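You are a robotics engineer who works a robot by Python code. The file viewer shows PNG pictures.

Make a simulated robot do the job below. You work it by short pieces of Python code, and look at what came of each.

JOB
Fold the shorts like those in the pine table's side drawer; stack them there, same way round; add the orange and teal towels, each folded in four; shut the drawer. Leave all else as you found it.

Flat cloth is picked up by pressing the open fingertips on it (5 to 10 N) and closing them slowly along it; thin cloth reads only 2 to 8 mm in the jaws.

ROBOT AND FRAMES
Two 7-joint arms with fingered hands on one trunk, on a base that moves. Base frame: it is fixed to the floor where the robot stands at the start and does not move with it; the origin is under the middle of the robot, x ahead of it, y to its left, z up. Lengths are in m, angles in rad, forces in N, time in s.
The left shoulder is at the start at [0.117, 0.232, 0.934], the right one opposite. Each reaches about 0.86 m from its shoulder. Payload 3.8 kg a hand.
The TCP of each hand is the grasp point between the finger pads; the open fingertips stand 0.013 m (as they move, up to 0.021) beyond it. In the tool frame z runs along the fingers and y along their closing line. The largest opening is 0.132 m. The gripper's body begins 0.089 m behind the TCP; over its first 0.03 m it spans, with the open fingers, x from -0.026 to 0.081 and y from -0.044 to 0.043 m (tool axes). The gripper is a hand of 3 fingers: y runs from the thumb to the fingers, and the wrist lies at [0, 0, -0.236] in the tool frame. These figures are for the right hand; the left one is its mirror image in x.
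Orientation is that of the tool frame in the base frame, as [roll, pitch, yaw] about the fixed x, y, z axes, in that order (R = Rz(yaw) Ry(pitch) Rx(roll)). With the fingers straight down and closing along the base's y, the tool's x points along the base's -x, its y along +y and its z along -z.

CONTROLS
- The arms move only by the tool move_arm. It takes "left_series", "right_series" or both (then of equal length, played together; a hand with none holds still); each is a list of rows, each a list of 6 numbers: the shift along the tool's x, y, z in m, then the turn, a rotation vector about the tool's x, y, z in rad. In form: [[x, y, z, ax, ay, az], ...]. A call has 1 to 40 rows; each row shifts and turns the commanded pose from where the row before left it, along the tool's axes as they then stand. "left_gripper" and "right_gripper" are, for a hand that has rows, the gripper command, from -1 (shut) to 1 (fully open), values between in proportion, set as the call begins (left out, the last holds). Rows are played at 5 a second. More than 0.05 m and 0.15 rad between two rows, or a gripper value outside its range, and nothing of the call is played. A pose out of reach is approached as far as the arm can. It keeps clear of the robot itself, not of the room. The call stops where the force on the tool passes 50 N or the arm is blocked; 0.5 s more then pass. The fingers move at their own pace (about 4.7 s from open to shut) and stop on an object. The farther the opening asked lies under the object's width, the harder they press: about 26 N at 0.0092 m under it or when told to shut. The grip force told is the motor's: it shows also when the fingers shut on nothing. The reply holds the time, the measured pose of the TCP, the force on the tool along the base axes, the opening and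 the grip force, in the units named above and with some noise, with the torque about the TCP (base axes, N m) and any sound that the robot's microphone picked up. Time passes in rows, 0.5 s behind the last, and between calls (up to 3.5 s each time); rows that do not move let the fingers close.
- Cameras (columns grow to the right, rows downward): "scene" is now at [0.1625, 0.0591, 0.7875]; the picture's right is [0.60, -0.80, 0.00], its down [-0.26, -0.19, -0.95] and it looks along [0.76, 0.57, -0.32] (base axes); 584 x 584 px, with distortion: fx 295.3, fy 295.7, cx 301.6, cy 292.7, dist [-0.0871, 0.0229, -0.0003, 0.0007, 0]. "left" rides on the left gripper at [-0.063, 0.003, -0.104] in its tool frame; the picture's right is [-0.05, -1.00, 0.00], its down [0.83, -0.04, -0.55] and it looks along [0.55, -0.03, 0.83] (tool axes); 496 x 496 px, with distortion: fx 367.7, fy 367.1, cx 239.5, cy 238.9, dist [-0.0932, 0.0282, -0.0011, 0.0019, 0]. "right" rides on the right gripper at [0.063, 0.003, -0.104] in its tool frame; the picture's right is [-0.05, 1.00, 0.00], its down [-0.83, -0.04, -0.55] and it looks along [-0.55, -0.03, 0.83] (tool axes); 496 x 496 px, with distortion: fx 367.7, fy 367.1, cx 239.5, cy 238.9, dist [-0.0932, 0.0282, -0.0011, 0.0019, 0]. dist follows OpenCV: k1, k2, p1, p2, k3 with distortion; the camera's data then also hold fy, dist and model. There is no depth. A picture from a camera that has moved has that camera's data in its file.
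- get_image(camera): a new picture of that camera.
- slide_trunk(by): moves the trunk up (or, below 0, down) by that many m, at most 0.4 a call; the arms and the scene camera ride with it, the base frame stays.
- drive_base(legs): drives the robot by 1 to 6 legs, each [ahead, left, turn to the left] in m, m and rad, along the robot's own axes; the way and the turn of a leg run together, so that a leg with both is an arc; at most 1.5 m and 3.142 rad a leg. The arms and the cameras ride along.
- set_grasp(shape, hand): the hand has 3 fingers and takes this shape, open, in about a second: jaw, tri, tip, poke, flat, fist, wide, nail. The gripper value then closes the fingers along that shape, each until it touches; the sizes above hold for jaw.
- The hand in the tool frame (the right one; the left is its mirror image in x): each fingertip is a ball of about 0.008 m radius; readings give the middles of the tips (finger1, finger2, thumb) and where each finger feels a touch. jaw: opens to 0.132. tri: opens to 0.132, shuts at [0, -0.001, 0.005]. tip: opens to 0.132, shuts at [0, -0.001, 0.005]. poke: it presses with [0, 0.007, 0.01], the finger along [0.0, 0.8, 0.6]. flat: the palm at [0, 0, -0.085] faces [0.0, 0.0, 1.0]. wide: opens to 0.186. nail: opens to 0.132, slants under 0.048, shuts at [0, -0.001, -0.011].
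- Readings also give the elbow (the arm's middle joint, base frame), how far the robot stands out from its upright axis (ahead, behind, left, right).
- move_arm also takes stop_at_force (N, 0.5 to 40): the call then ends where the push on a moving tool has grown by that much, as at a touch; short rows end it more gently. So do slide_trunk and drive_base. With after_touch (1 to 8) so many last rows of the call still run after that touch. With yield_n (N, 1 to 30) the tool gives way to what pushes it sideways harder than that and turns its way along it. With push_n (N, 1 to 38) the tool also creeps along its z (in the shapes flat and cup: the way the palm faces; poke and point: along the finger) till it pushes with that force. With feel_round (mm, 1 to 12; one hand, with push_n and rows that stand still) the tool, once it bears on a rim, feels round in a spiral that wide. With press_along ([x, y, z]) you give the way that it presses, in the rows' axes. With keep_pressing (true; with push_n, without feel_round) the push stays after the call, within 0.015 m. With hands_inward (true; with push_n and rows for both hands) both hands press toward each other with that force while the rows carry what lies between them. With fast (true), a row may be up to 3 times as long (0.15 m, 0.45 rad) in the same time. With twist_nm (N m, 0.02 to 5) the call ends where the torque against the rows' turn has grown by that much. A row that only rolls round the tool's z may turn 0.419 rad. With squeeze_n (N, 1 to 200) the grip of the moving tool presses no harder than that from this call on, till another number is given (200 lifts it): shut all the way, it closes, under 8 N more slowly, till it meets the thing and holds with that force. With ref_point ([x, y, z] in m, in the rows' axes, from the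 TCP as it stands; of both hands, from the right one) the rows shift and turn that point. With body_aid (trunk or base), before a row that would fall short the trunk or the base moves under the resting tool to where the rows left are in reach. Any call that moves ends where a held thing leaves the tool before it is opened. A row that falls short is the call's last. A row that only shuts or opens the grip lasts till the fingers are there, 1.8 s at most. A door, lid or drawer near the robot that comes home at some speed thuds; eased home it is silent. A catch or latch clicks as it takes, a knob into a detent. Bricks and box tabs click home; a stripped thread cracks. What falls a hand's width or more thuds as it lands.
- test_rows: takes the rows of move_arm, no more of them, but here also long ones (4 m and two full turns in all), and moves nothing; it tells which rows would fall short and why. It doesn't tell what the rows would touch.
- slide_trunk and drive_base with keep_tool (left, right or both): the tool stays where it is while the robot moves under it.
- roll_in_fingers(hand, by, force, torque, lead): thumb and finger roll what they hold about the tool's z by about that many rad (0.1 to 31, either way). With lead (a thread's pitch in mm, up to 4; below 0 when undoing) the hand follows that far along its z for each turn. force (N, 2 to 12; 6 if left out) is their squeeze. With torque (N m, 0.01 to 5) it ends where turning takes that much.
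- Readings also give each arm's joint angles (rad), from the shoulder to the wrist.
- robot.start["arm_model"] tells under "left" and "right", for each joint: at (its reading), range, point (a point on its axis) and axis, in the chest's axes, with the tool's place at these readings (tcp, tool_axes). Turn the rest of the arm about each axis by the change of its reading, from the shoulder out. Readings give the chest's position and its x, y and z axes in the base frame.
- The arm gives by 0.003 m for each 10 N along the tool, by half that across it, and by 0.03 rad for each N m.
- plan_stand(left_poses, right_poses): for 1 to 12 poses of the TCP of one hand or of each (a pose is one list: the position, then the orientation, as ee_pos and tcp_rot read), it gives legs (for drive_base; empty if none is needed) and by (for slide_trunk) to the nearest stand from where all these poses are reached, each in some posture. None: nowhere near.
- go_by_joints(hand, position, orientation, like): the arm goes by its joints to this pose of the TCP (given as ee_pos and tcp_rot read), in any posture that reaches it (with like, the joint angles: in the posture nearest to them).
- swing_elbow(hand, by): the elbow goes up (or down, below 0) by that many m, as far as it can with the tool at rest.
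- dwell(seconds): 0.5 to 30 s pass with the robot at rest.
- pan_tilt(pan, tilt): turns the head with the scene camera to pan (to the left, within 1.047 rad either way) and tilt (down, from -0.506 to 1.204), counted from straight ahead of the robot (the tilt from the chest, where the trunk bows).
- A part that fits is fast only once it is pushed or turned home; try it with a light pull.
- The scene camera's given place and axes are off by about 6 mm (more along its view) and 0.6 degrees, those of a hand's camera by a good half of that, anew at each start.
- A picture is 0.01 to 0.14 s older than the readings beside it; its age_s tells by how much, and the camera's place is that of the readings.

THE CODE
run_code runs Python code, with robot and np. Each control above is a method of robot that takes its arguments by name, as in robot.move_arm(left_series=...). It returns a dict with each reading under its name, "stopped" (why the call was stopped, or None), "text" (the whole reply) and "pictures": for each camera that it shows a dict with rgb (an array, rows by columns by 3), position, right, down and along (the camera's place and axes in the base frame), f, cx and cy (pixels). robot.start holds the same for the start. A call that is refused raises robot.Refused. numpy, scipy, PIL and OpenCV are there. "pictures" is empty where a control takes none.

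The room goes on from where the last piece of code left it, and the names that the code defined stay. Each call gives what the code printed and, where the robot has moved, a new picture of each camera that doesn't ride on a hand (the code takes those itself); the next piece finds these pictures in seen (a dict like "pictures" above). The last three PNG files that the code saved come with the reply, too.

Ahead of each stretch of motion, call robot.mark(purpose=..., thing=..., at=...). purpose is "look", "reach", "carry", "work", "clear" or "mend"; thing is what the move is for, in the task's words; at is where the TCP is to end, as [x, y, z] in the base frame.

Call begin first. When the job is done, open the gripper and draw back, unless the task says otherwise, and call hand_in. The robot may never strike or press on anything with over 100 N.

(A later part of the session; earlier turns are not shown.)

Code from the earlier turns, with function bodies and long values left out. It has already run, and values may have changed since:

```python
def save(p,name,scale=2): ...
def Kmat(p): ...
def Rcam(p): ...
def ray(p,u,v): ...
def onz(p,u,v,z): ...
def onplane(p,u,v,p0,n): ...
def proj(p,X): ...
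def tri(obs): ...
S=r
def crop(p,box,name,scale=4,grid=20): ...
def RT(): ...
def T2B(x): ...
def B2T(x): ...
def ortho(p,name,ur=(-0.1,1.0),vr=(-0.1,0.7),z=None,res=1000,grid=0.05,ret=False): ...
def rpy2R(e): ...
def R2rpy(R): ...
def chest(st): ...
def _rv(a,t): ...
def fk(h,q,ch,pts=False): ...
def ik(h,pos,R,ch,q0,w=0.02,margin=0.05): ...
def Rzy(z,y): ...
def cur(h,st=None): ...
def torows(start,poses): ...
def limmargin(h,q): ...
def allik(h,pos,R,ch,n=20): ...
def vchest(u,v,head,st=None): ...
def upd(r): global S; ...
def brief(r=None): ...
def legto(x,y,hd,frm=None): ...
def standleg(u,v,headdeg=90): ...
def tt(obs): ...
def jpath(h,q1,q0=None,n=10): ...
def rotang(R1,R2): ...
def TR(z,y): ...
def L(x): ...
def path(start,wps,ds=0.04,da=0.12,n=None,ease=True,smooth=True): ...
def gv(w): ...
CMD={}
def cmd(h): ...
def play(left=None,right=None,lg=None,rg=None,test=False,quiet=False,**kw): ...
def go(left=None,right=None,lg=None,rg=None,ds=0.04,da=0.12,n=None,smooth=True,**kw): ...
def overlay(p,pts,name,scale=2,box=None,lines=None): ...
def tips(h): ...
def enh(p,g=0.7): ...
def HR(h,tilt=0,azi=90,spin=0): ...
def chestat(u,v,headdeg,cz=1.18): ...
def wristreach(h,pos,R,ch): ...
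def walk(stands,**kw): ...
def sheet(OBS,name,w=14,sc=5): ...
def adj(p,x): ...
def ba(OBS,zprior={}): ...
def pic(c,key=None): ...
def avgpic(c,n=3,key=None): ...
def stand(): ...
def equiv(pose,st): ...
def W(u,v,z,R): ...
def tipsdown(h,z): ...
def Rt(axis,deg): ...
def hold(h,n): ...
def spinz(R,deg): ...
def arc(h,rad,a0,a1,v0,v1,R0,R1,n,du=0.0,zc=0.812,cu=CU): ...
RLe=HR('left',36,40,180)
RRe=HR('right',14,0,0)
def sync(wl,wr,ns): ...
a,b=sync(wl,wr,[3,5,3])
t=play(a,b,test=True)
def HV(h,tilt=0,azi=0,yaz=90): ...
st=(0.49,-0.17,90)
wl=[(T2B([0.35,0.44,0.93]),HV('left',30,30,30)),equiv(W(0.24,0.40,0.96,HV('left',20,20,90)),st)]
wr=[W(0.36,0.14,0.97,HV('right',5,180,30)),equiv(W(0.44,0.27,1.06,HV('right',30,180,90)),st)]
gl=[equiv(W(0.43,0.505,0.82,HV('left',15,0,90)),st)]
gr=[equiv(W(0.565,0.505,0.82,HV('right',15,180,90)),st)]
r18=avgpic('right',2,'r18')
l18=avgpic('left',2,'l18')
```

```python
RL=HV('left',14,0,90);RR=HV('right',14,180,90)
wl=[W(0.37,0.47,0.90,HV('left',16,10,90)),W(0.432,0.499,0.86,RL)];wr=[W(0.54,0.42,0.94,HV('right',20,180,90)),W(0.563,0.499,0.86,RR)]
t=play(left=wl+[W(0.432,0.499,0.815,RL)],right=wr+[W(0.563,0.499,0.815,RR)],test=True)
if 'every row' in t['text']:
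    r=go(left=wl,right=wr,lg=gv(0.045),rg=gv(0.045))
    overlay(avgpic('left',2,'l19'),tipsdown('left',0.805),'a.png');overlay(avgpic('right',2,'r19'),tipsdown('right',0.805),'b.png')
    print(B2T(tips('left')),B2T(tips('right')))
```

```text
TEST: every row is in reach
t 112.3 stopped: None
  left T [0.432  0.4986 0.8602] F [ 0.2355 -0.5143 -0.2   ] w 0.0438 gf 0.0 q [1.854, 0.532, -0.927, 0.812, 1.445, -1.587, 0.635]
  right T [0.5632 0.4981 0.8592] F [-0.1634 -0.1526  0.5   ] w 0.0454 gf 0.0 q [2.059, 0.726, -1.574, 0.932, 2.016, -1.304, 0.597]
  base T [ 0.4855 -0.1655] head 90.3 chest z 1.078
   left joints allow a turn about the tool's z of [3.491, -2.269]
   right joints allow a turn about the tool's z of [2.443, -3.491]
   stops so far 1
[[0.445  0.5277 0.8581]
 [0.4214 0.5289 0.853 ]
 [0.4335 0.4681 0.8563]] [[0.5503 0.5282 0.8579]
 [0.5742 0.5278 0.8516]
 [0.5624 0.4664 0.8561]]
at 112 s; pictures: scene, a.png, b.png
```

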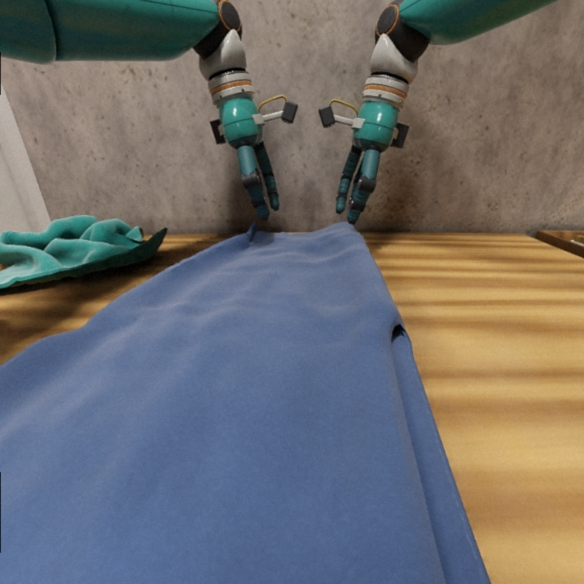

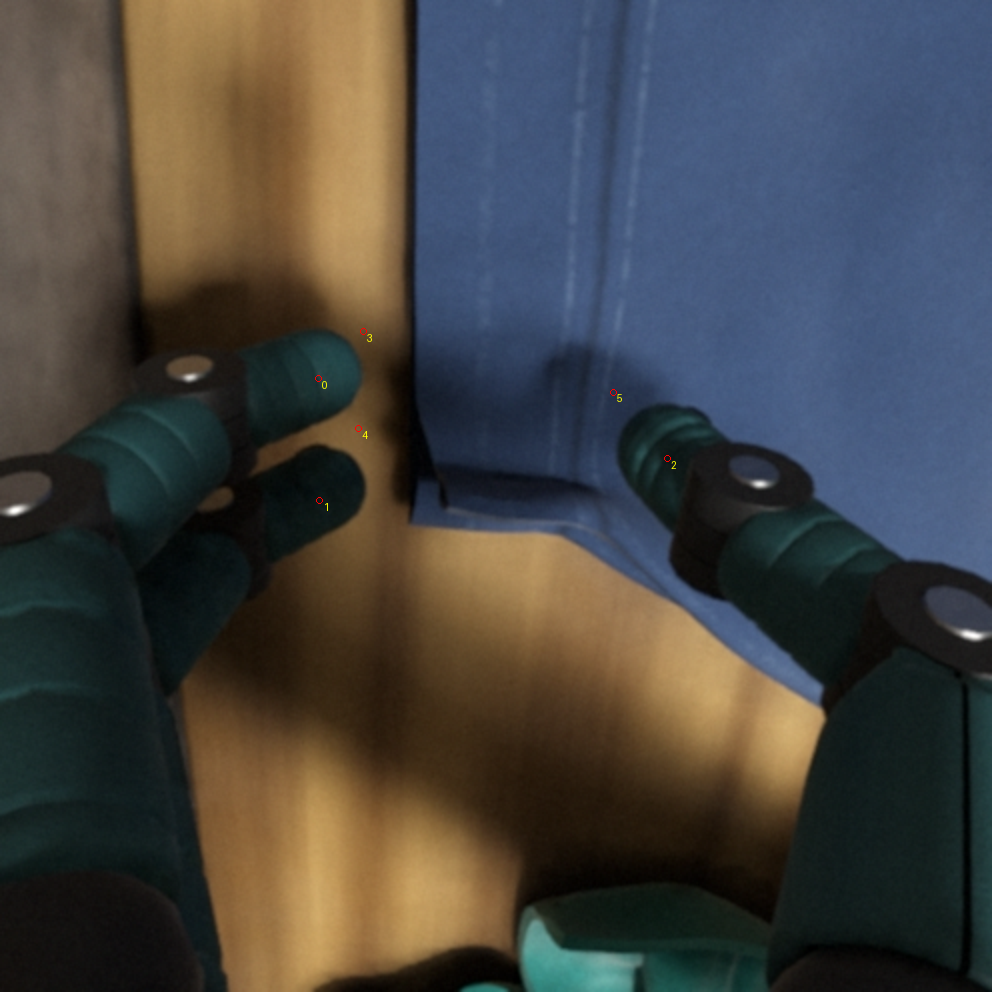

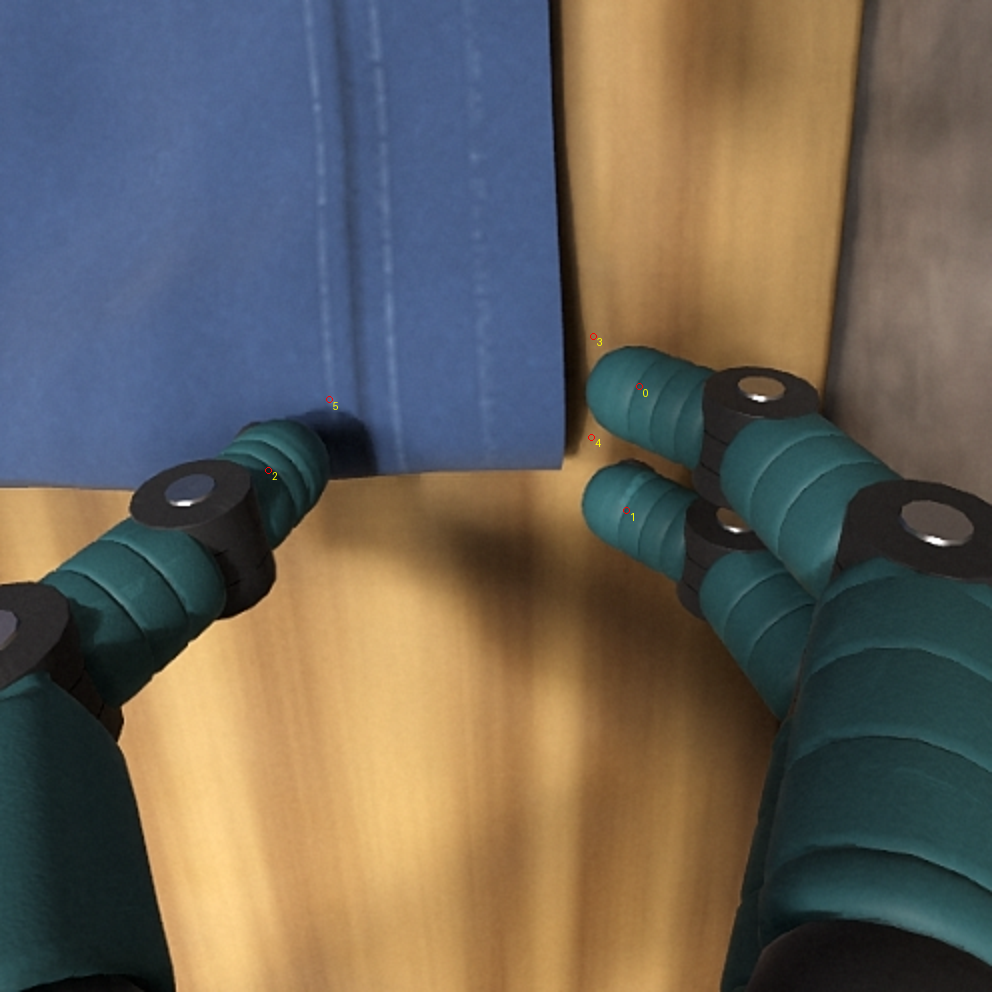

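```python
r=go(left=[W(0.43,0.499,0.819,RL)],right=[W(0.556,0.501,0.819,RR)],n=4,quiet=True)
r=play(left=hold('left',5),right=hold('right',5),push_n=7)
print(B2T(tips('left')),B2T(tips('right')))
for h in('left','right'): print(np.array(S[h+'_moment'])@RT())
save(pic('left'),'a.png',1);save(pic('right'),'b.png',1)
```

```text
t 115.1 stopped: None
  left T [0.4306 0.4988 0.814 ] F [-1.323  0.172  6.4  ] w 0.0454 gf 0.0 q [1.785, 0.506, -0.932, 0.791, 1.41, -1.518, 0.606]
  right T [0.5559 0.5005 0.8205] F [ 1.5128 -1.0961  8.4   ] w 0.0442 gf 0.1 q [1.995, 0.668, -1.564, 0.871, 1.986, -1.264, 0.572]
  base T [ 0.4855 -0.1655] head 90.3 chest z 1.0781
   left_mean force [-0.82, -0.43, 4.28]
   left_touch [None, [0.0158, 0.0303, 0.0138], None]
   right_mean force [1.82, 0.18, 5.9]
   right_touch [None, [-0.0158, 0.0297, 0.0149], None]
   left joints allow a turn about the tool's z of [3.491, -2.443]
   right joints allow a turn about the tool's z of [2.443, -3.491]
   stops so far 1
[[0.4435 0.5279 0.8119]
 [0.42   0.5292 0.8068]
 [0.4321 0.4683 0.8101]] [[0.5431 0.5306 0.8192]
 [0.567  0.5301 0.8129]
 [0.5552 0.4688 0.8175]]
[ 0.0185  0.0785 -0.01  ]
[-0.1696 -0.0543  0.09  ]
at 115 s; pictures: scene, a.png, b.png
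```

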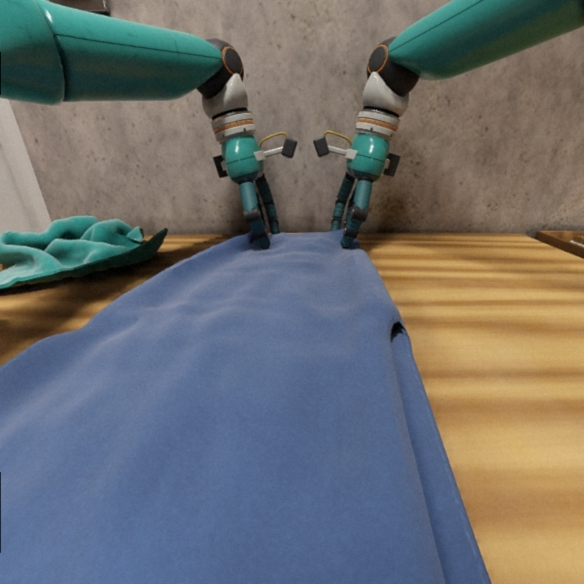

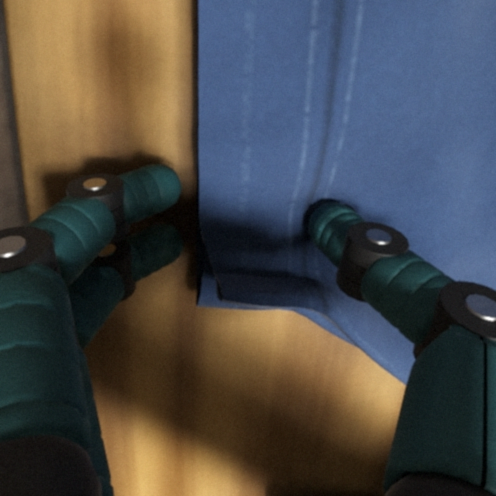

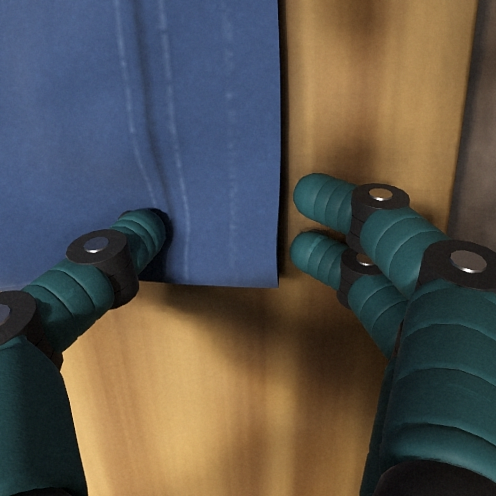

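```python
r=play(left=hold('left',11),right=hold('right',11),push_n=7,lg=-1,rg=-1,squeeze_n=18)
print(S['left_fingertips'],S['right_fingertips'])
save(pic('left'),'a.png',2);save(pic('right'),'b.png',2)
```

```text
t 120.9 stopped: None
  left T [0.4333 0.4984 0.814 ] F [ 1.3842 -1.1549  7.3   ] w 0.0099 gf 17.6 q [1.785, 0.501, -0.929, 0.787, 1.41, -1.517, 0.602]
  right T [0.5537 0.4995 0.8192] F [-0.2525 -1.8265  7.9   ] w 0.008 gf 17.9 q [1.993, 0.667, -1.56, 0.874, 1.983, -1.262, 0.578]
  base T [ 0.4855 -0.1655] head 90.3 chest z 1.078
   left_mean force [1.88, -0.48, 7.24]
   right_mean force [0.28, -1.74, 7.24]
   left joints allow a turn about the tool's z of [3.491, -2.443]
   right joints allow a turn about the tool's z of [2.443, -3.491]
   stops so far 1
[[-0.0123, -0.0071, 0.0026], [0.0126, -0.0031, 0.003], [0.0004, -0.0228, 0.0017]] [[0.0119, -0.0066, 0.0022], [-0.0117, -0.004, 0.0028], [0.0006, -0.0205, 0.0029]]
at 121 s; pictures: scene, a.png, b.png
```

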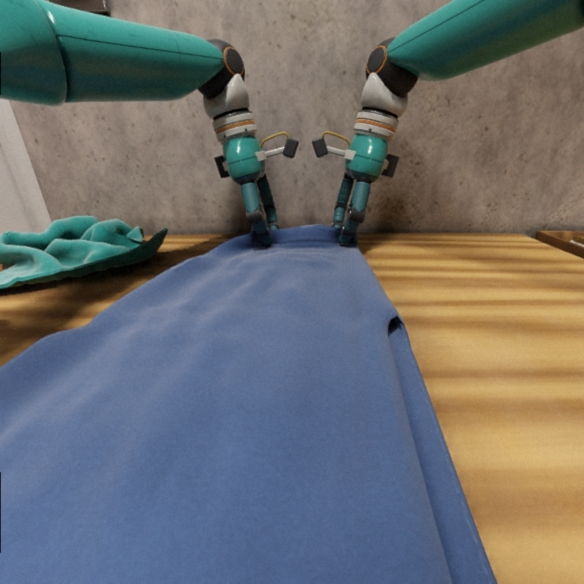

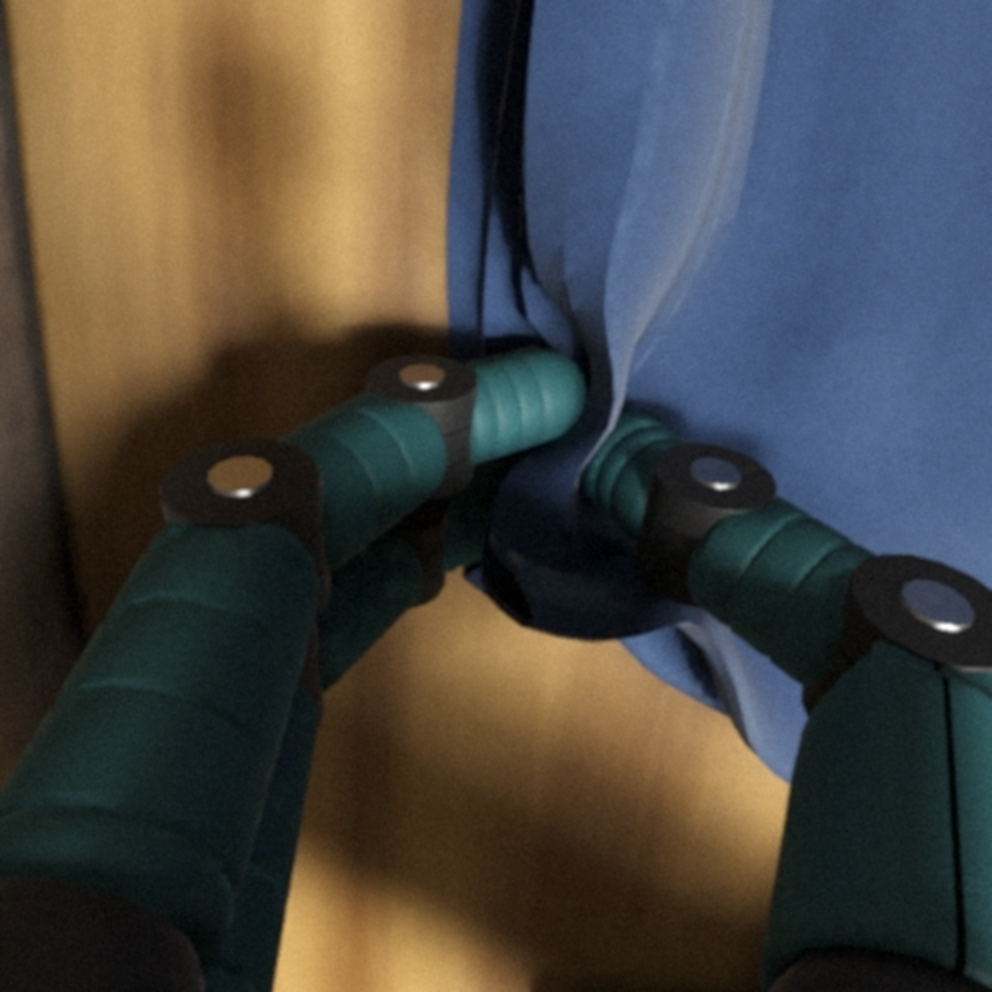

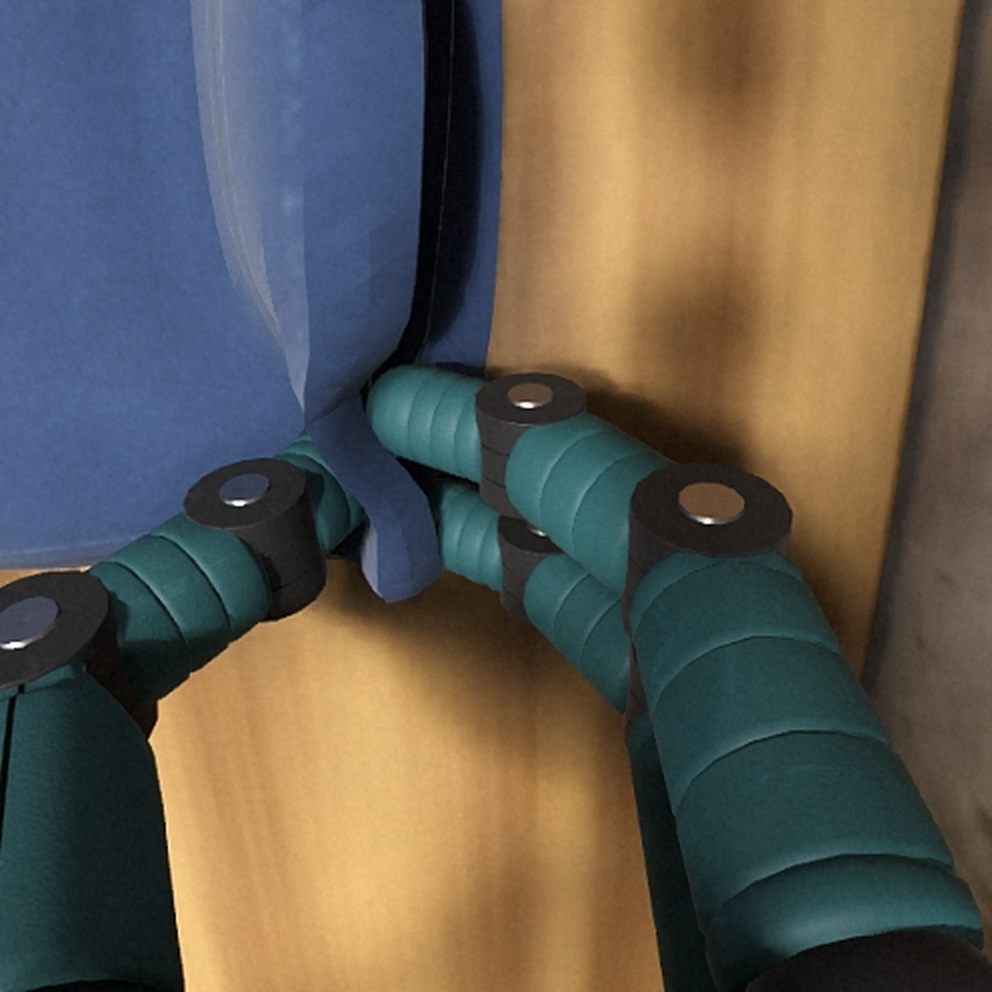

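```python
robot.mark(purpose="work",thing="shorts (fold waist over the hems)",at=L(T2B([0.52,0.05,0.84])))
CMD.clear()
r=go(left=[W(0.433,0.496,0.835,RL),W(0.432,0.485,0.865,RL)],right=[W(0.554,0.497,0.84,RR),W(0.553,0.486,0.87,RR)],n=4)
print(S['left_fingertips'],S['right_fingertips'])
save(pic('left'),'a.png',2);save(pic('right'),'b.png',2);crop(pic('scene'),(200,120,420,300),'c.png',5)
```

```text
t 122.2 stopped: None
  left T [0.4304 0.4855 0.8598] F [ 1.1247 -0.4183 -0.5   ] w 0.008 gf 8.4 q [1.806, 0.574, -0.892, 0.946, 1.424, -1.604, 0.705]
  right T [0.5541 0.4875 0.8657] F [-0.6321  0.0217  0.    ] w 0.0061 gf 7.7 q [2.056, 0.745, -1.532, 1.005, 1.972, -1.311, 0.665]
  base T [ 0.4855 -0.1655] head 90.3 chest z 1.0779
   left joints allow a turn about the tool's z of [3.665, -2.269]
   right joints allow a turn about the tool's z of [2.443, -3.665]
   stops so far 1
[[-0.0122, -0.0066, 0.0023], [0.0125, -0.0015, 0.0033], [-0.0002, -0.0225, 0.003]] [[0.0127, -0.0055, 0.003], [-0.0119, -0.0023, 0.0043], [0.0006, -0.0205, 0.0029]]
at 122 s; pictures: scene, a.png, b.png, c.png
```

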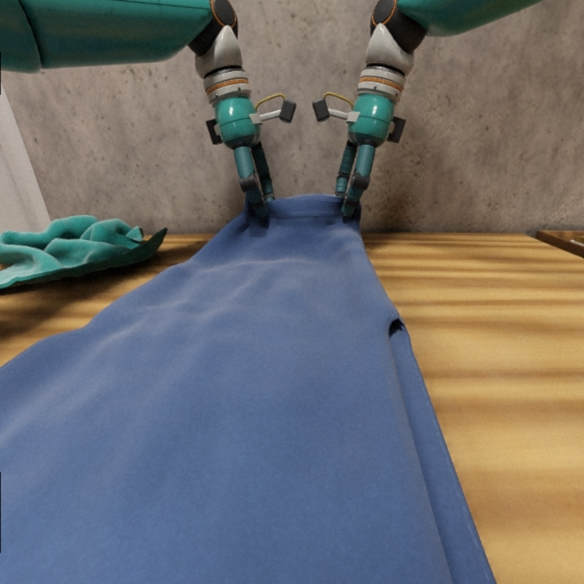

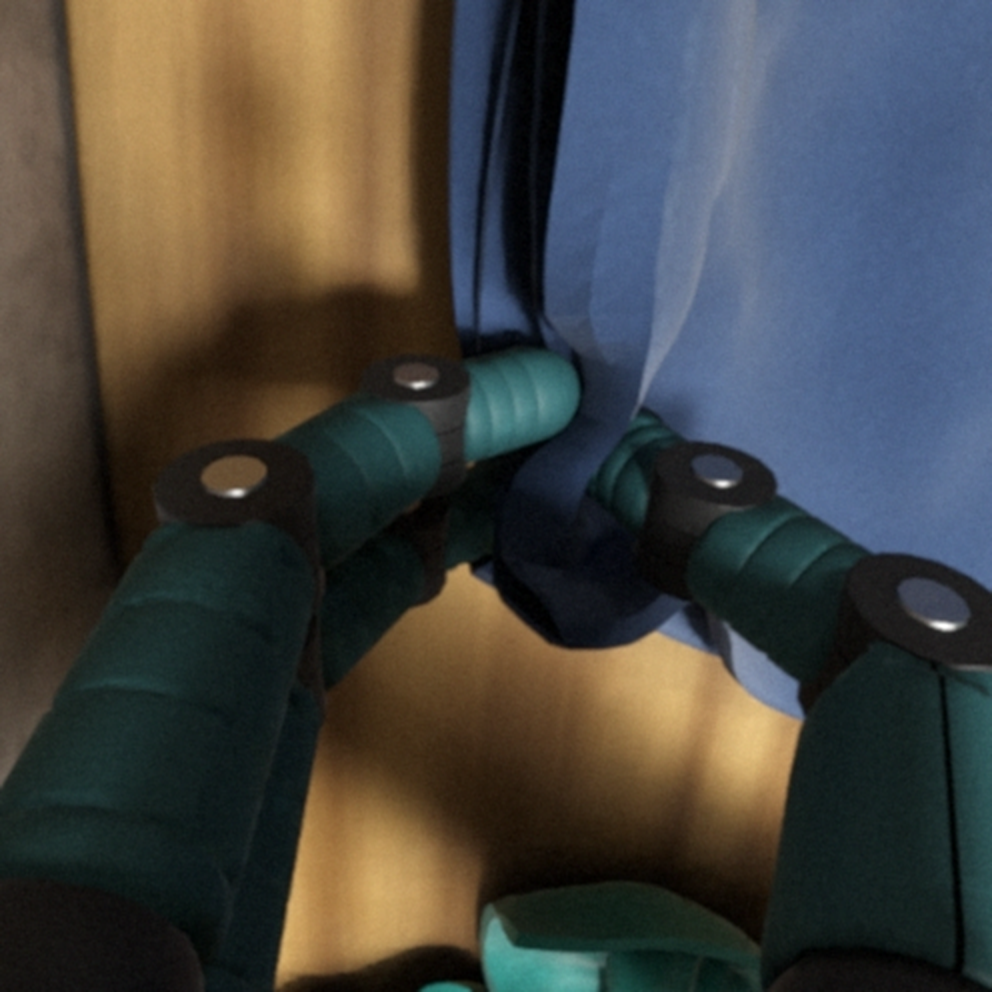

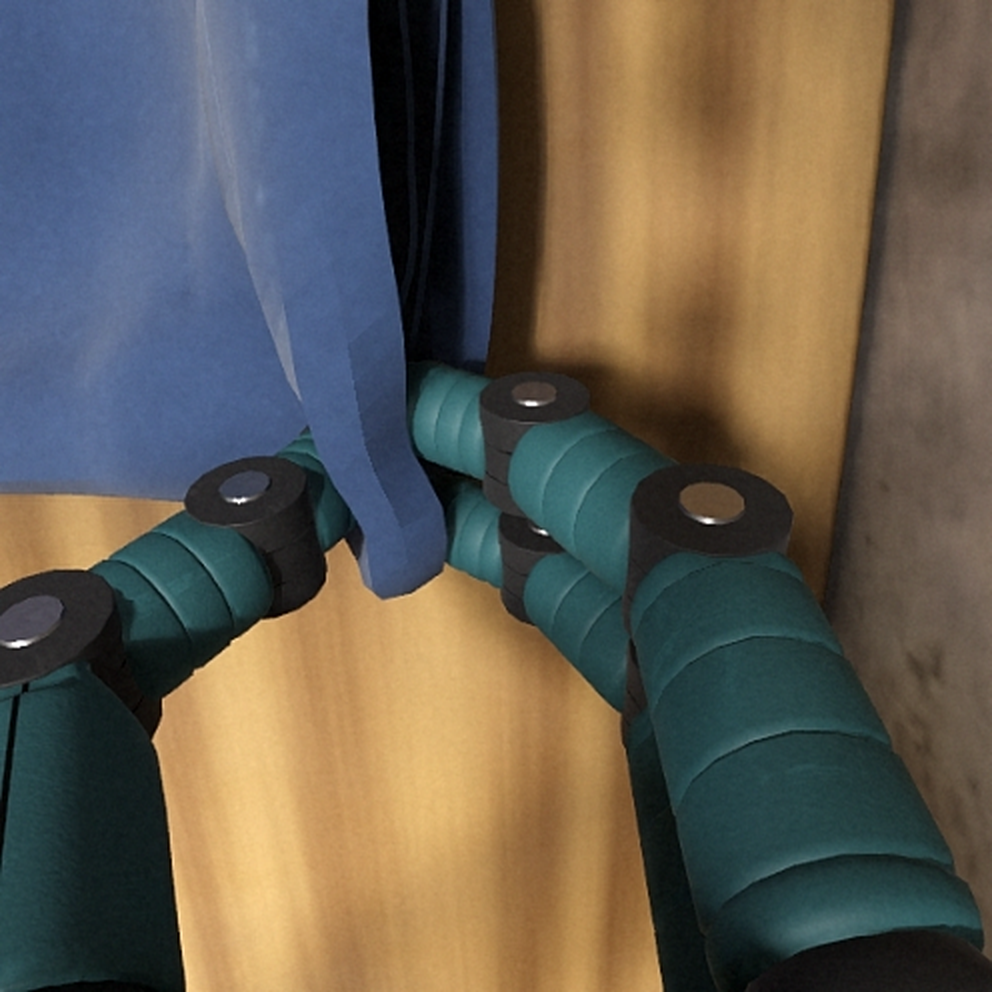

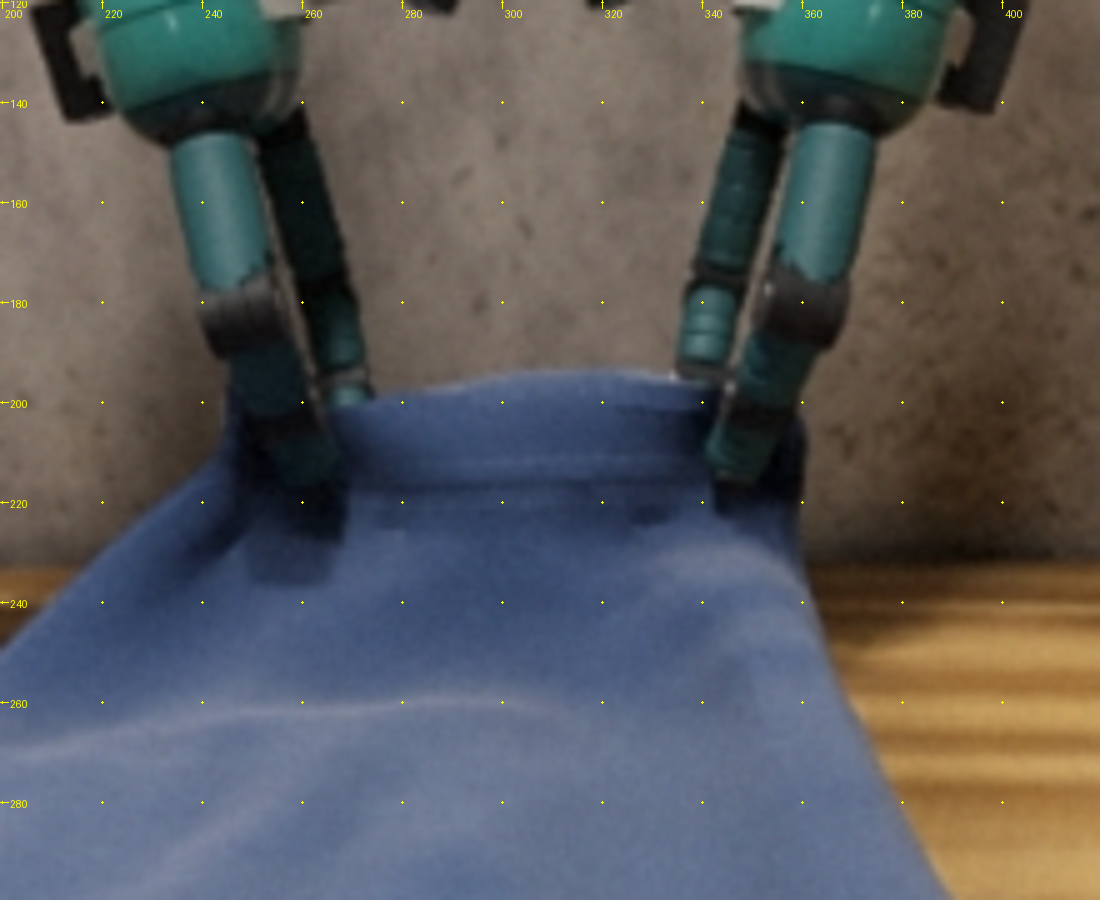

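```python
def HV2(h,inw,fw):  # lean inward, then toward +v
    return Rt('u',fw)@HV(h,inw,0 if h=='left' else 180,90)
du=-0.012
wl=[W(0.428,0.43,0.915,HV2('left',14,5)),W(0.422,0.35,0.965,HV2('left',14,12))]
wr=[W(0.552,0.432,0.921,HV2('right',14,5)),W(0.546,0.352,0.971,HV2('right',14,12))]
st=(0.478,-0.345,90.3)
el=[equiv(W(0.41,0.04,0.845,HV2('left',14,28)),st)];er=[equiv(W(0.534,0.036,0.85,HV2('right',14,28)),st)]
t=play(left=wl+el,right=wr+er,test=True)
if 'every row' in t['text']:
    r=go(left=wl,right=wr,ds=0.025,lg=-1,rg=-1,squeeze_n=24)
    r=walk([st])
    save(pic('left'),'a.png',1);save(pic('right'),'b.png',1)
```

```text
TEST: left hand would fall short: row 3 (row 3: joint 4, 6 at its end (1 is at the shoulder); short by 0.02 m and 0.035 rad; the last pose is in reach with the trunk moved by 0.05 m; with body_aid the robot looks for a place from which the rows are in reach) | right hand would fall short: row 3 (row 3: joint 4 at its end (1 is at the shoulder); short by 0.033 m and 0.052 rad; the last pose is in reach with the trunk moved by 0.05 m; with body_aid the robot looks for a place from which the rows are in reach)
at 122 s; pictures: scene
```

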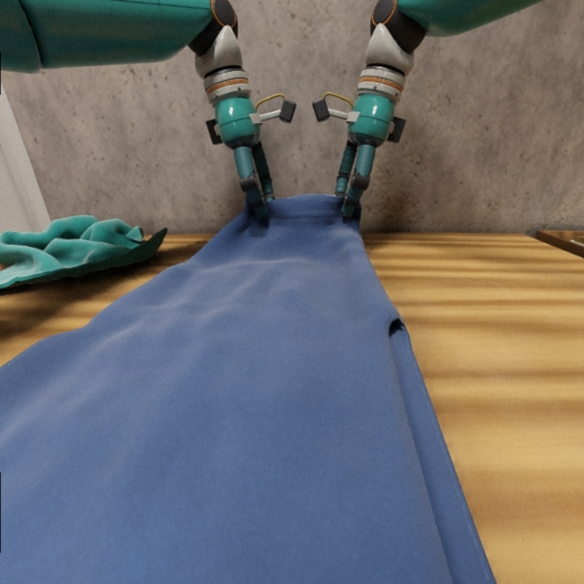

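```python
wl=[W(0.429,0.44,0.91,HV2('left',14,5)),W(0.425,0.385,0.955,HV2('left',14,10))]
wr=[W(0.552,0.44,0.916,HV2('right',14,5)),W(0.548,0.383,0.961,HV2('right',14,10))]
st=(0.474,-0.38,90.3)
el=[equiv(W(0.406,0.042,0.845,HV2('left',14,24)),st)];er=[equiv(W(0.529,0.035,0.85,HV2('right',14,24)),st)]
t=play(left=wl+el,right=wr+er,test=True)
if 'every row' in t['text']:
    r=go(left=wl,right=wr,ds=0.025,lg=-1,rg=-1,squeeze_n=24)
    r=walk([st])
    save(pic('left'),'a.png',1);save(pic('right'),'b.png',1);save(pic('scene','s20'),'c.png',2)
```

```text
TEST: every row is in reach
t 124.0 stopped: None
  left T [0.4243 0.3856 0.95  ] F [ 1.0767  0.0263 -1.    ] w 0.0077 gf 11.0 q [1.754, 0.853, -0.796, 1.714, 1.45, -1.677, 1.155]
  right T [0.5484 0.3839 0.9562] F [-1.4276 -0.1092 -0.1   ] w 0.0058 gf 11.1 q [2.258, 1.077, -1.543, 1.747, 1.845, -1.201, 1.131]
  base T [ 0.4855 -0.1655] head 90.3 chest z 1.0784
   left joints allow a turn about the tool's z of [4.014, -1.92]
   right joints allow a turn about the tool's z of [1.92, -4.189]
   stops so far 1
t 126.1 stopped: None
  left T [0.4158 0.173  0.9502] F [ 1.5454 -0.1479 -0.9   ] w 0.0077 gf 10.7 q [1.754, 0.853, -0.796, 1.71, 1.452, -1.677, 1.154]
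  right T [0.5403 0.1709 0.9568] F [-1.1007  0.196  -0.5   ] w 0.0058 gf 11.4 q [2.258, 1.077, -1.543, 1.747, 1.843, -1.199, 1.131]
  base T [ 0.4723 -0.3738] head 90.2 chest z 1.0786
   stops so far 1
at 127 s; pictures: scene, a.png, b.png, c.png
```

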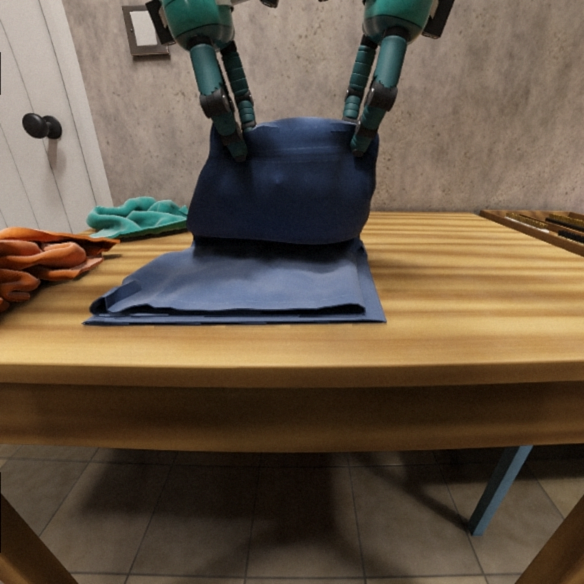

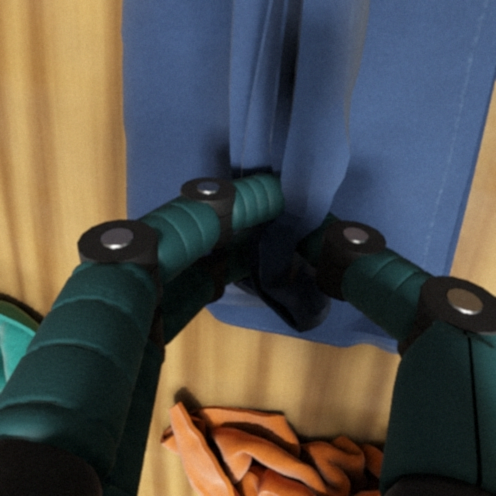

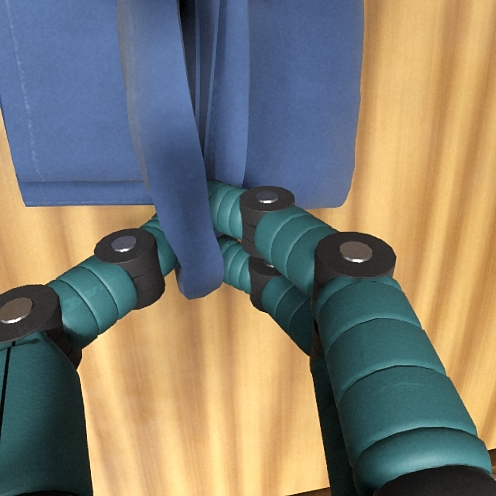

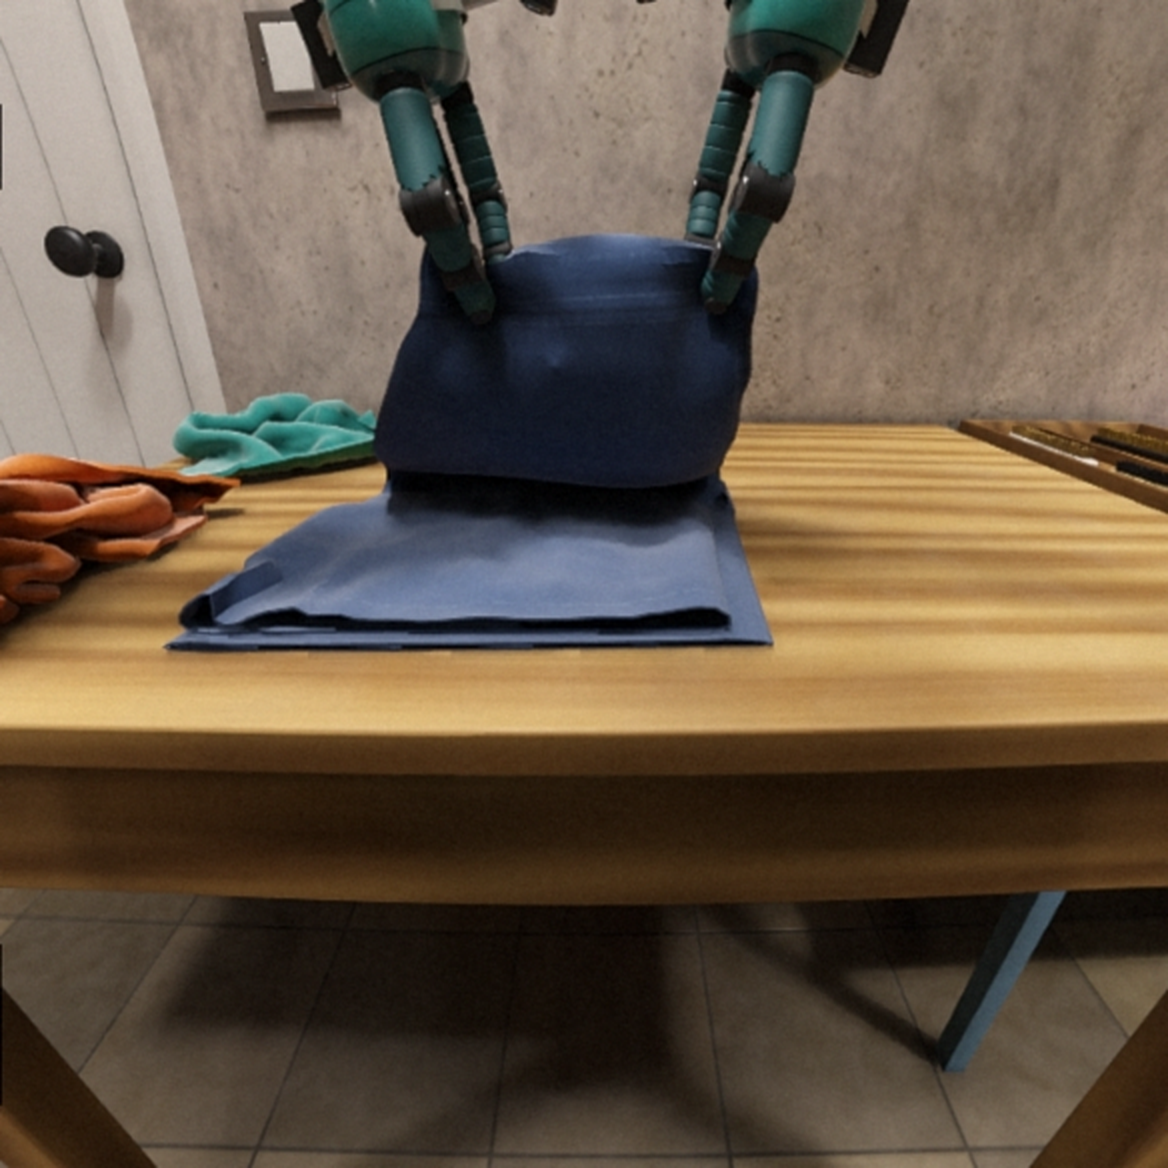

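```python
p=pic('right');print('fold',B2T(onz(p,357,140,0.82)),B2T(onz(p,366,20,0.82)),'hem',B2T(onz(p,24,206,0.805)))
p=pic('left');print('fold',B2T(onz(p,125,160,0.82)))
wl=[W(0.411,0.11,0.90,HV2('left',14,17)),W(0.407,0.06,0.862,HV2('left',14,23)),W(0.406,0.04,0.845,HV2('left',14,24))]
wr=[W(0.535,0.106,0.906,HV2('right',14,17)),W(0.531,0.054,0.868,HV2('right',14,23)),W(0.529,0.034,0.851,HV2('right',14,24))]
t=play(left=wl,right=wr,test=True)
if 'every row' in t['text']:
    r=go(left=wl,right=wr,ds=0.022)
    save(pic('left','l21'),'a.png',2);save(pic('right','r21'),'b.png',2);crop(pic('scene','s21'),(50,150,450,400),'c.png',3)
```

```text
fold [0.5262 0.2825 0.82  ] [0.4489 0.2861 0.82  ] hem [0.555  0.0455 0.805 ]
fold [0.4188 0.2801 0.82  ]
TEST: every row is in reach
t 129.2 stopped: None
  left T [0.4062 0.0397 0.8448] F [ 0.5252  0.5515 -0.5   ] w 0.0077 gf 10.9 q [1.431, 0.96, -0.913, 2.449, 0.979, -1.607, 1.607]
  right T [0.5285 0.034  0.8513] F [-0.4818  0.7126 -0.1   ] w 0.0058 gf 10.8 q [2.15, 1.086, -1.688, 2.468, 1.038, -1.122, 1.974]
  base T [ 0.4723 -0.3741] head 90.2 chest z 1.0779
   left joints allow a turn about the tool's z of [5.76, -1.745]
   right joints allow a turn about the tool's z of [1.571, -5.76]
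   stops so far 1
at 129 s; pictures: scene, a.png, b.png, c.png
```

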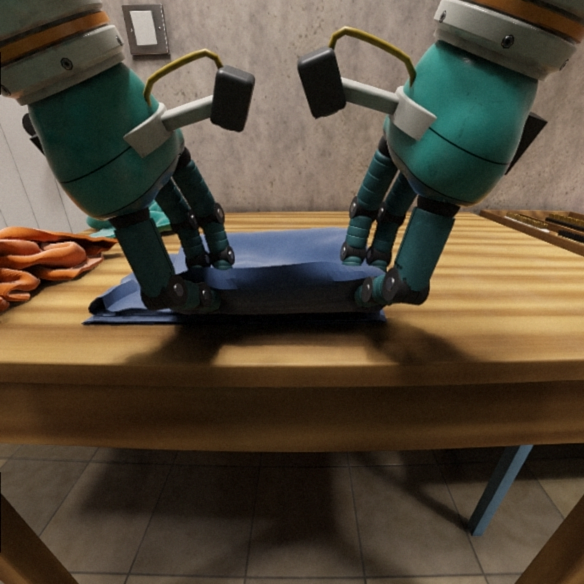

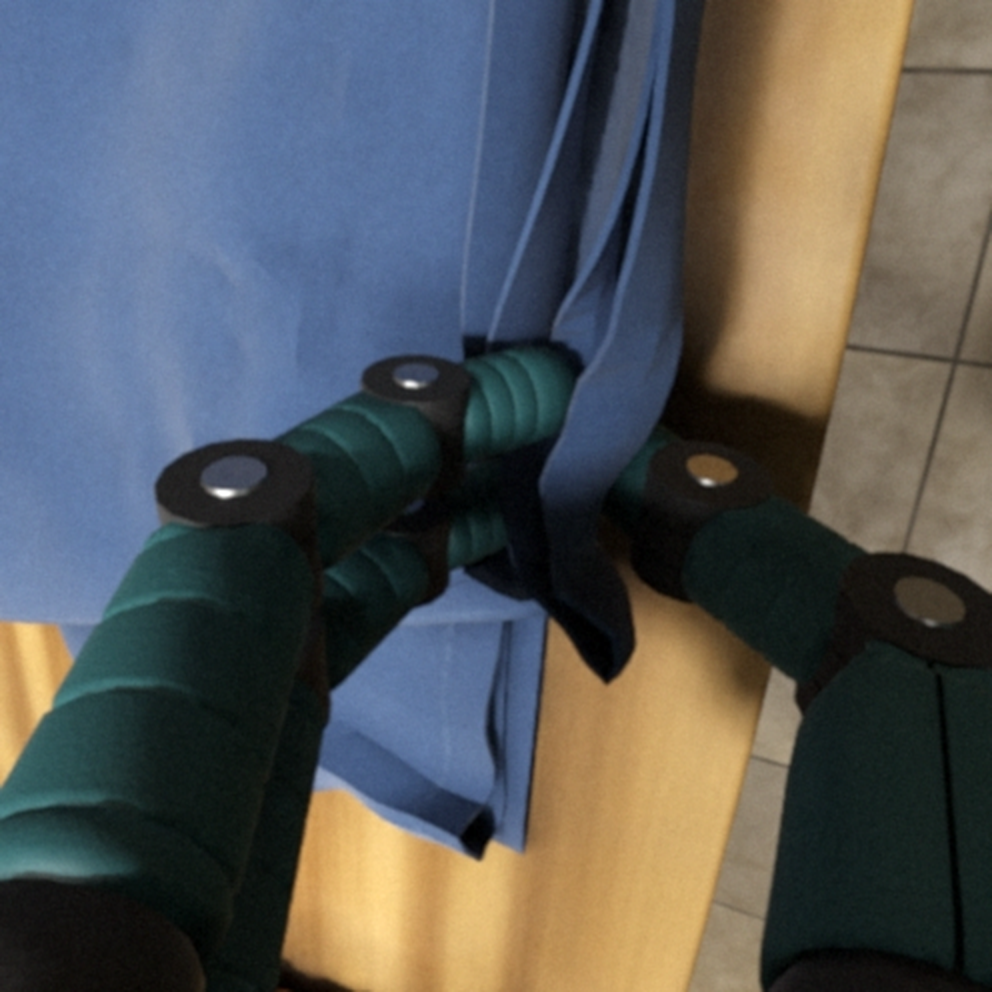

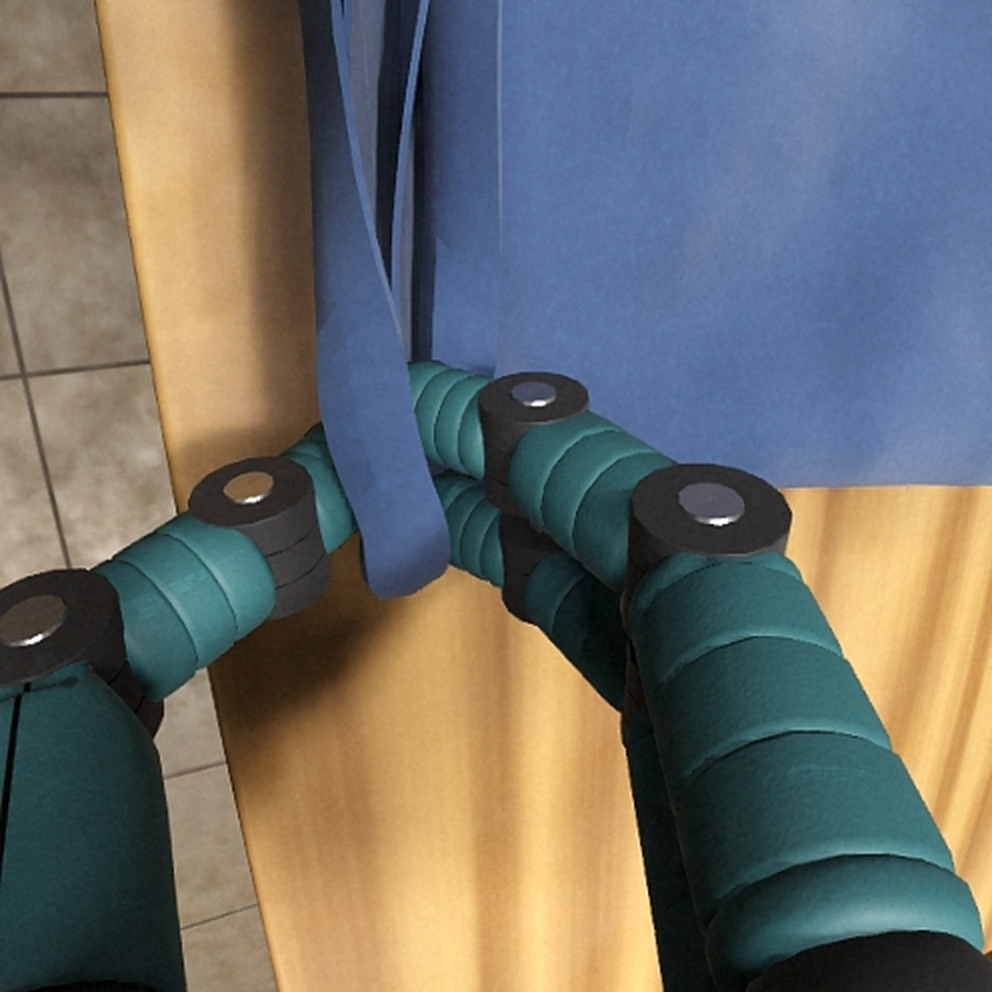

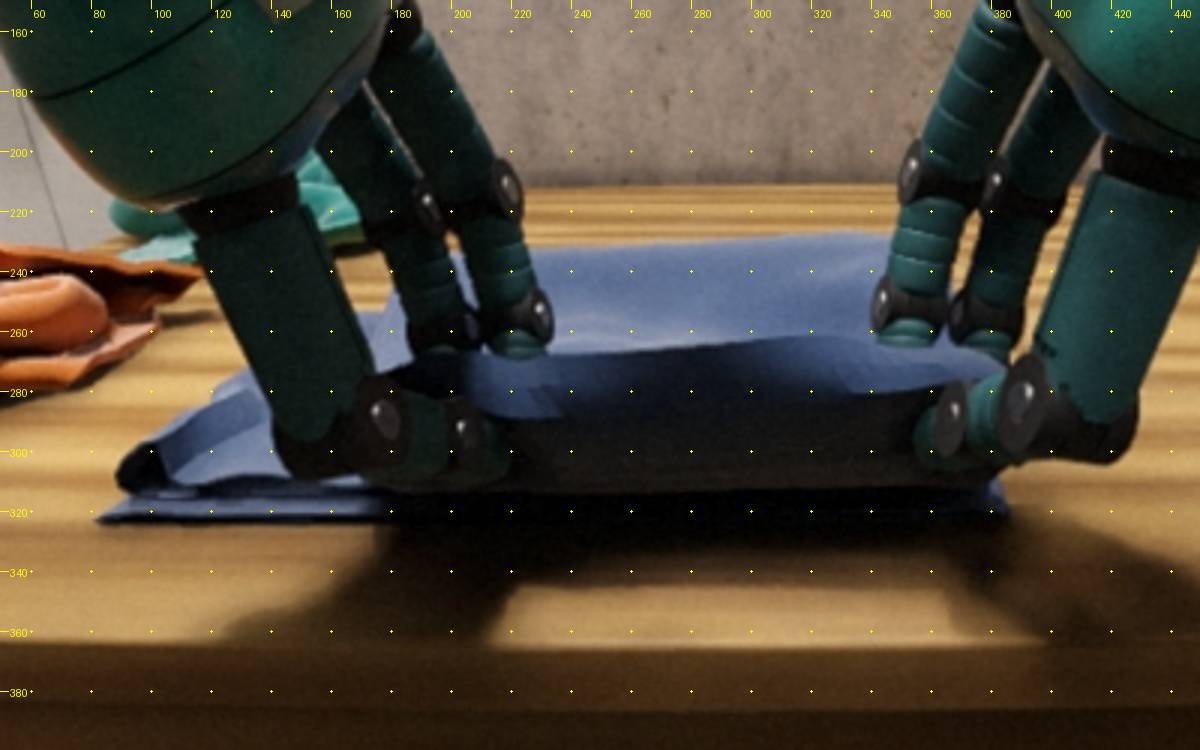

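```python
robot.mark(purpose="clear",thing="shorts (let go, brushing the waistband flat)",at=L(T2B([0.47,-0.01,0.88])))
wl=[W(0.406,0.037,0.837,HV2('left',14,22)),W(0.405,-0.015,0.828,HV2('left',14,6)),W(0.40,-0.02,0.885,HV2('left',14,4))]
wr=[W(0.529,0.032,0.843,HV2('right',14,22)),W(0.529,-0.019,0.834,HV2('right',14,6)),W(0.534,-0.022,0.89,HV2('right',14,4))]
a,b=sync(wl,wr,[3,5,3])
t=play(a,b,test=True)
if 'every row' in t['text']:
    r=play(a,b,lg=gv(0.035),rg=gv(0.035))
    save(pic('left','l22'),'a.png',2);save(pic('right','r22'),'b.png',2);crop(pic('scene','s22'),(50,150,450,400),'c.png',3)
```

```text
TEST: every row is in reach
t 132.0 stopped: None
  left T [ 0.3996 -0.0202  0.8847] F [ 0.0589 -0.1286 -0.2   ] w 0.0352 gf 0.0 q [1.527, 0.981, -0.761, 2.398, 1.522, -1.663, 1.672]
  right T [ 0.534  -0.0221  0.8902] F [-0.1875  0.0697  0.    ] w 0.0362 gf 0.1 q [2.257, 1.176, -1.593, 2.412, 1.66, -1.059, 1.709]
  base T [ 0.4723 -0.3741] head 90.2 chest z 1.0767
   left joints allow a turn about the tool's z of [4.538, -1.396]
   right joints allow a turn about the tool's z of [1.222, -4.712]
   stops so far 1
at 132 s; pictures: scene, a.png, b.png, c.png
```

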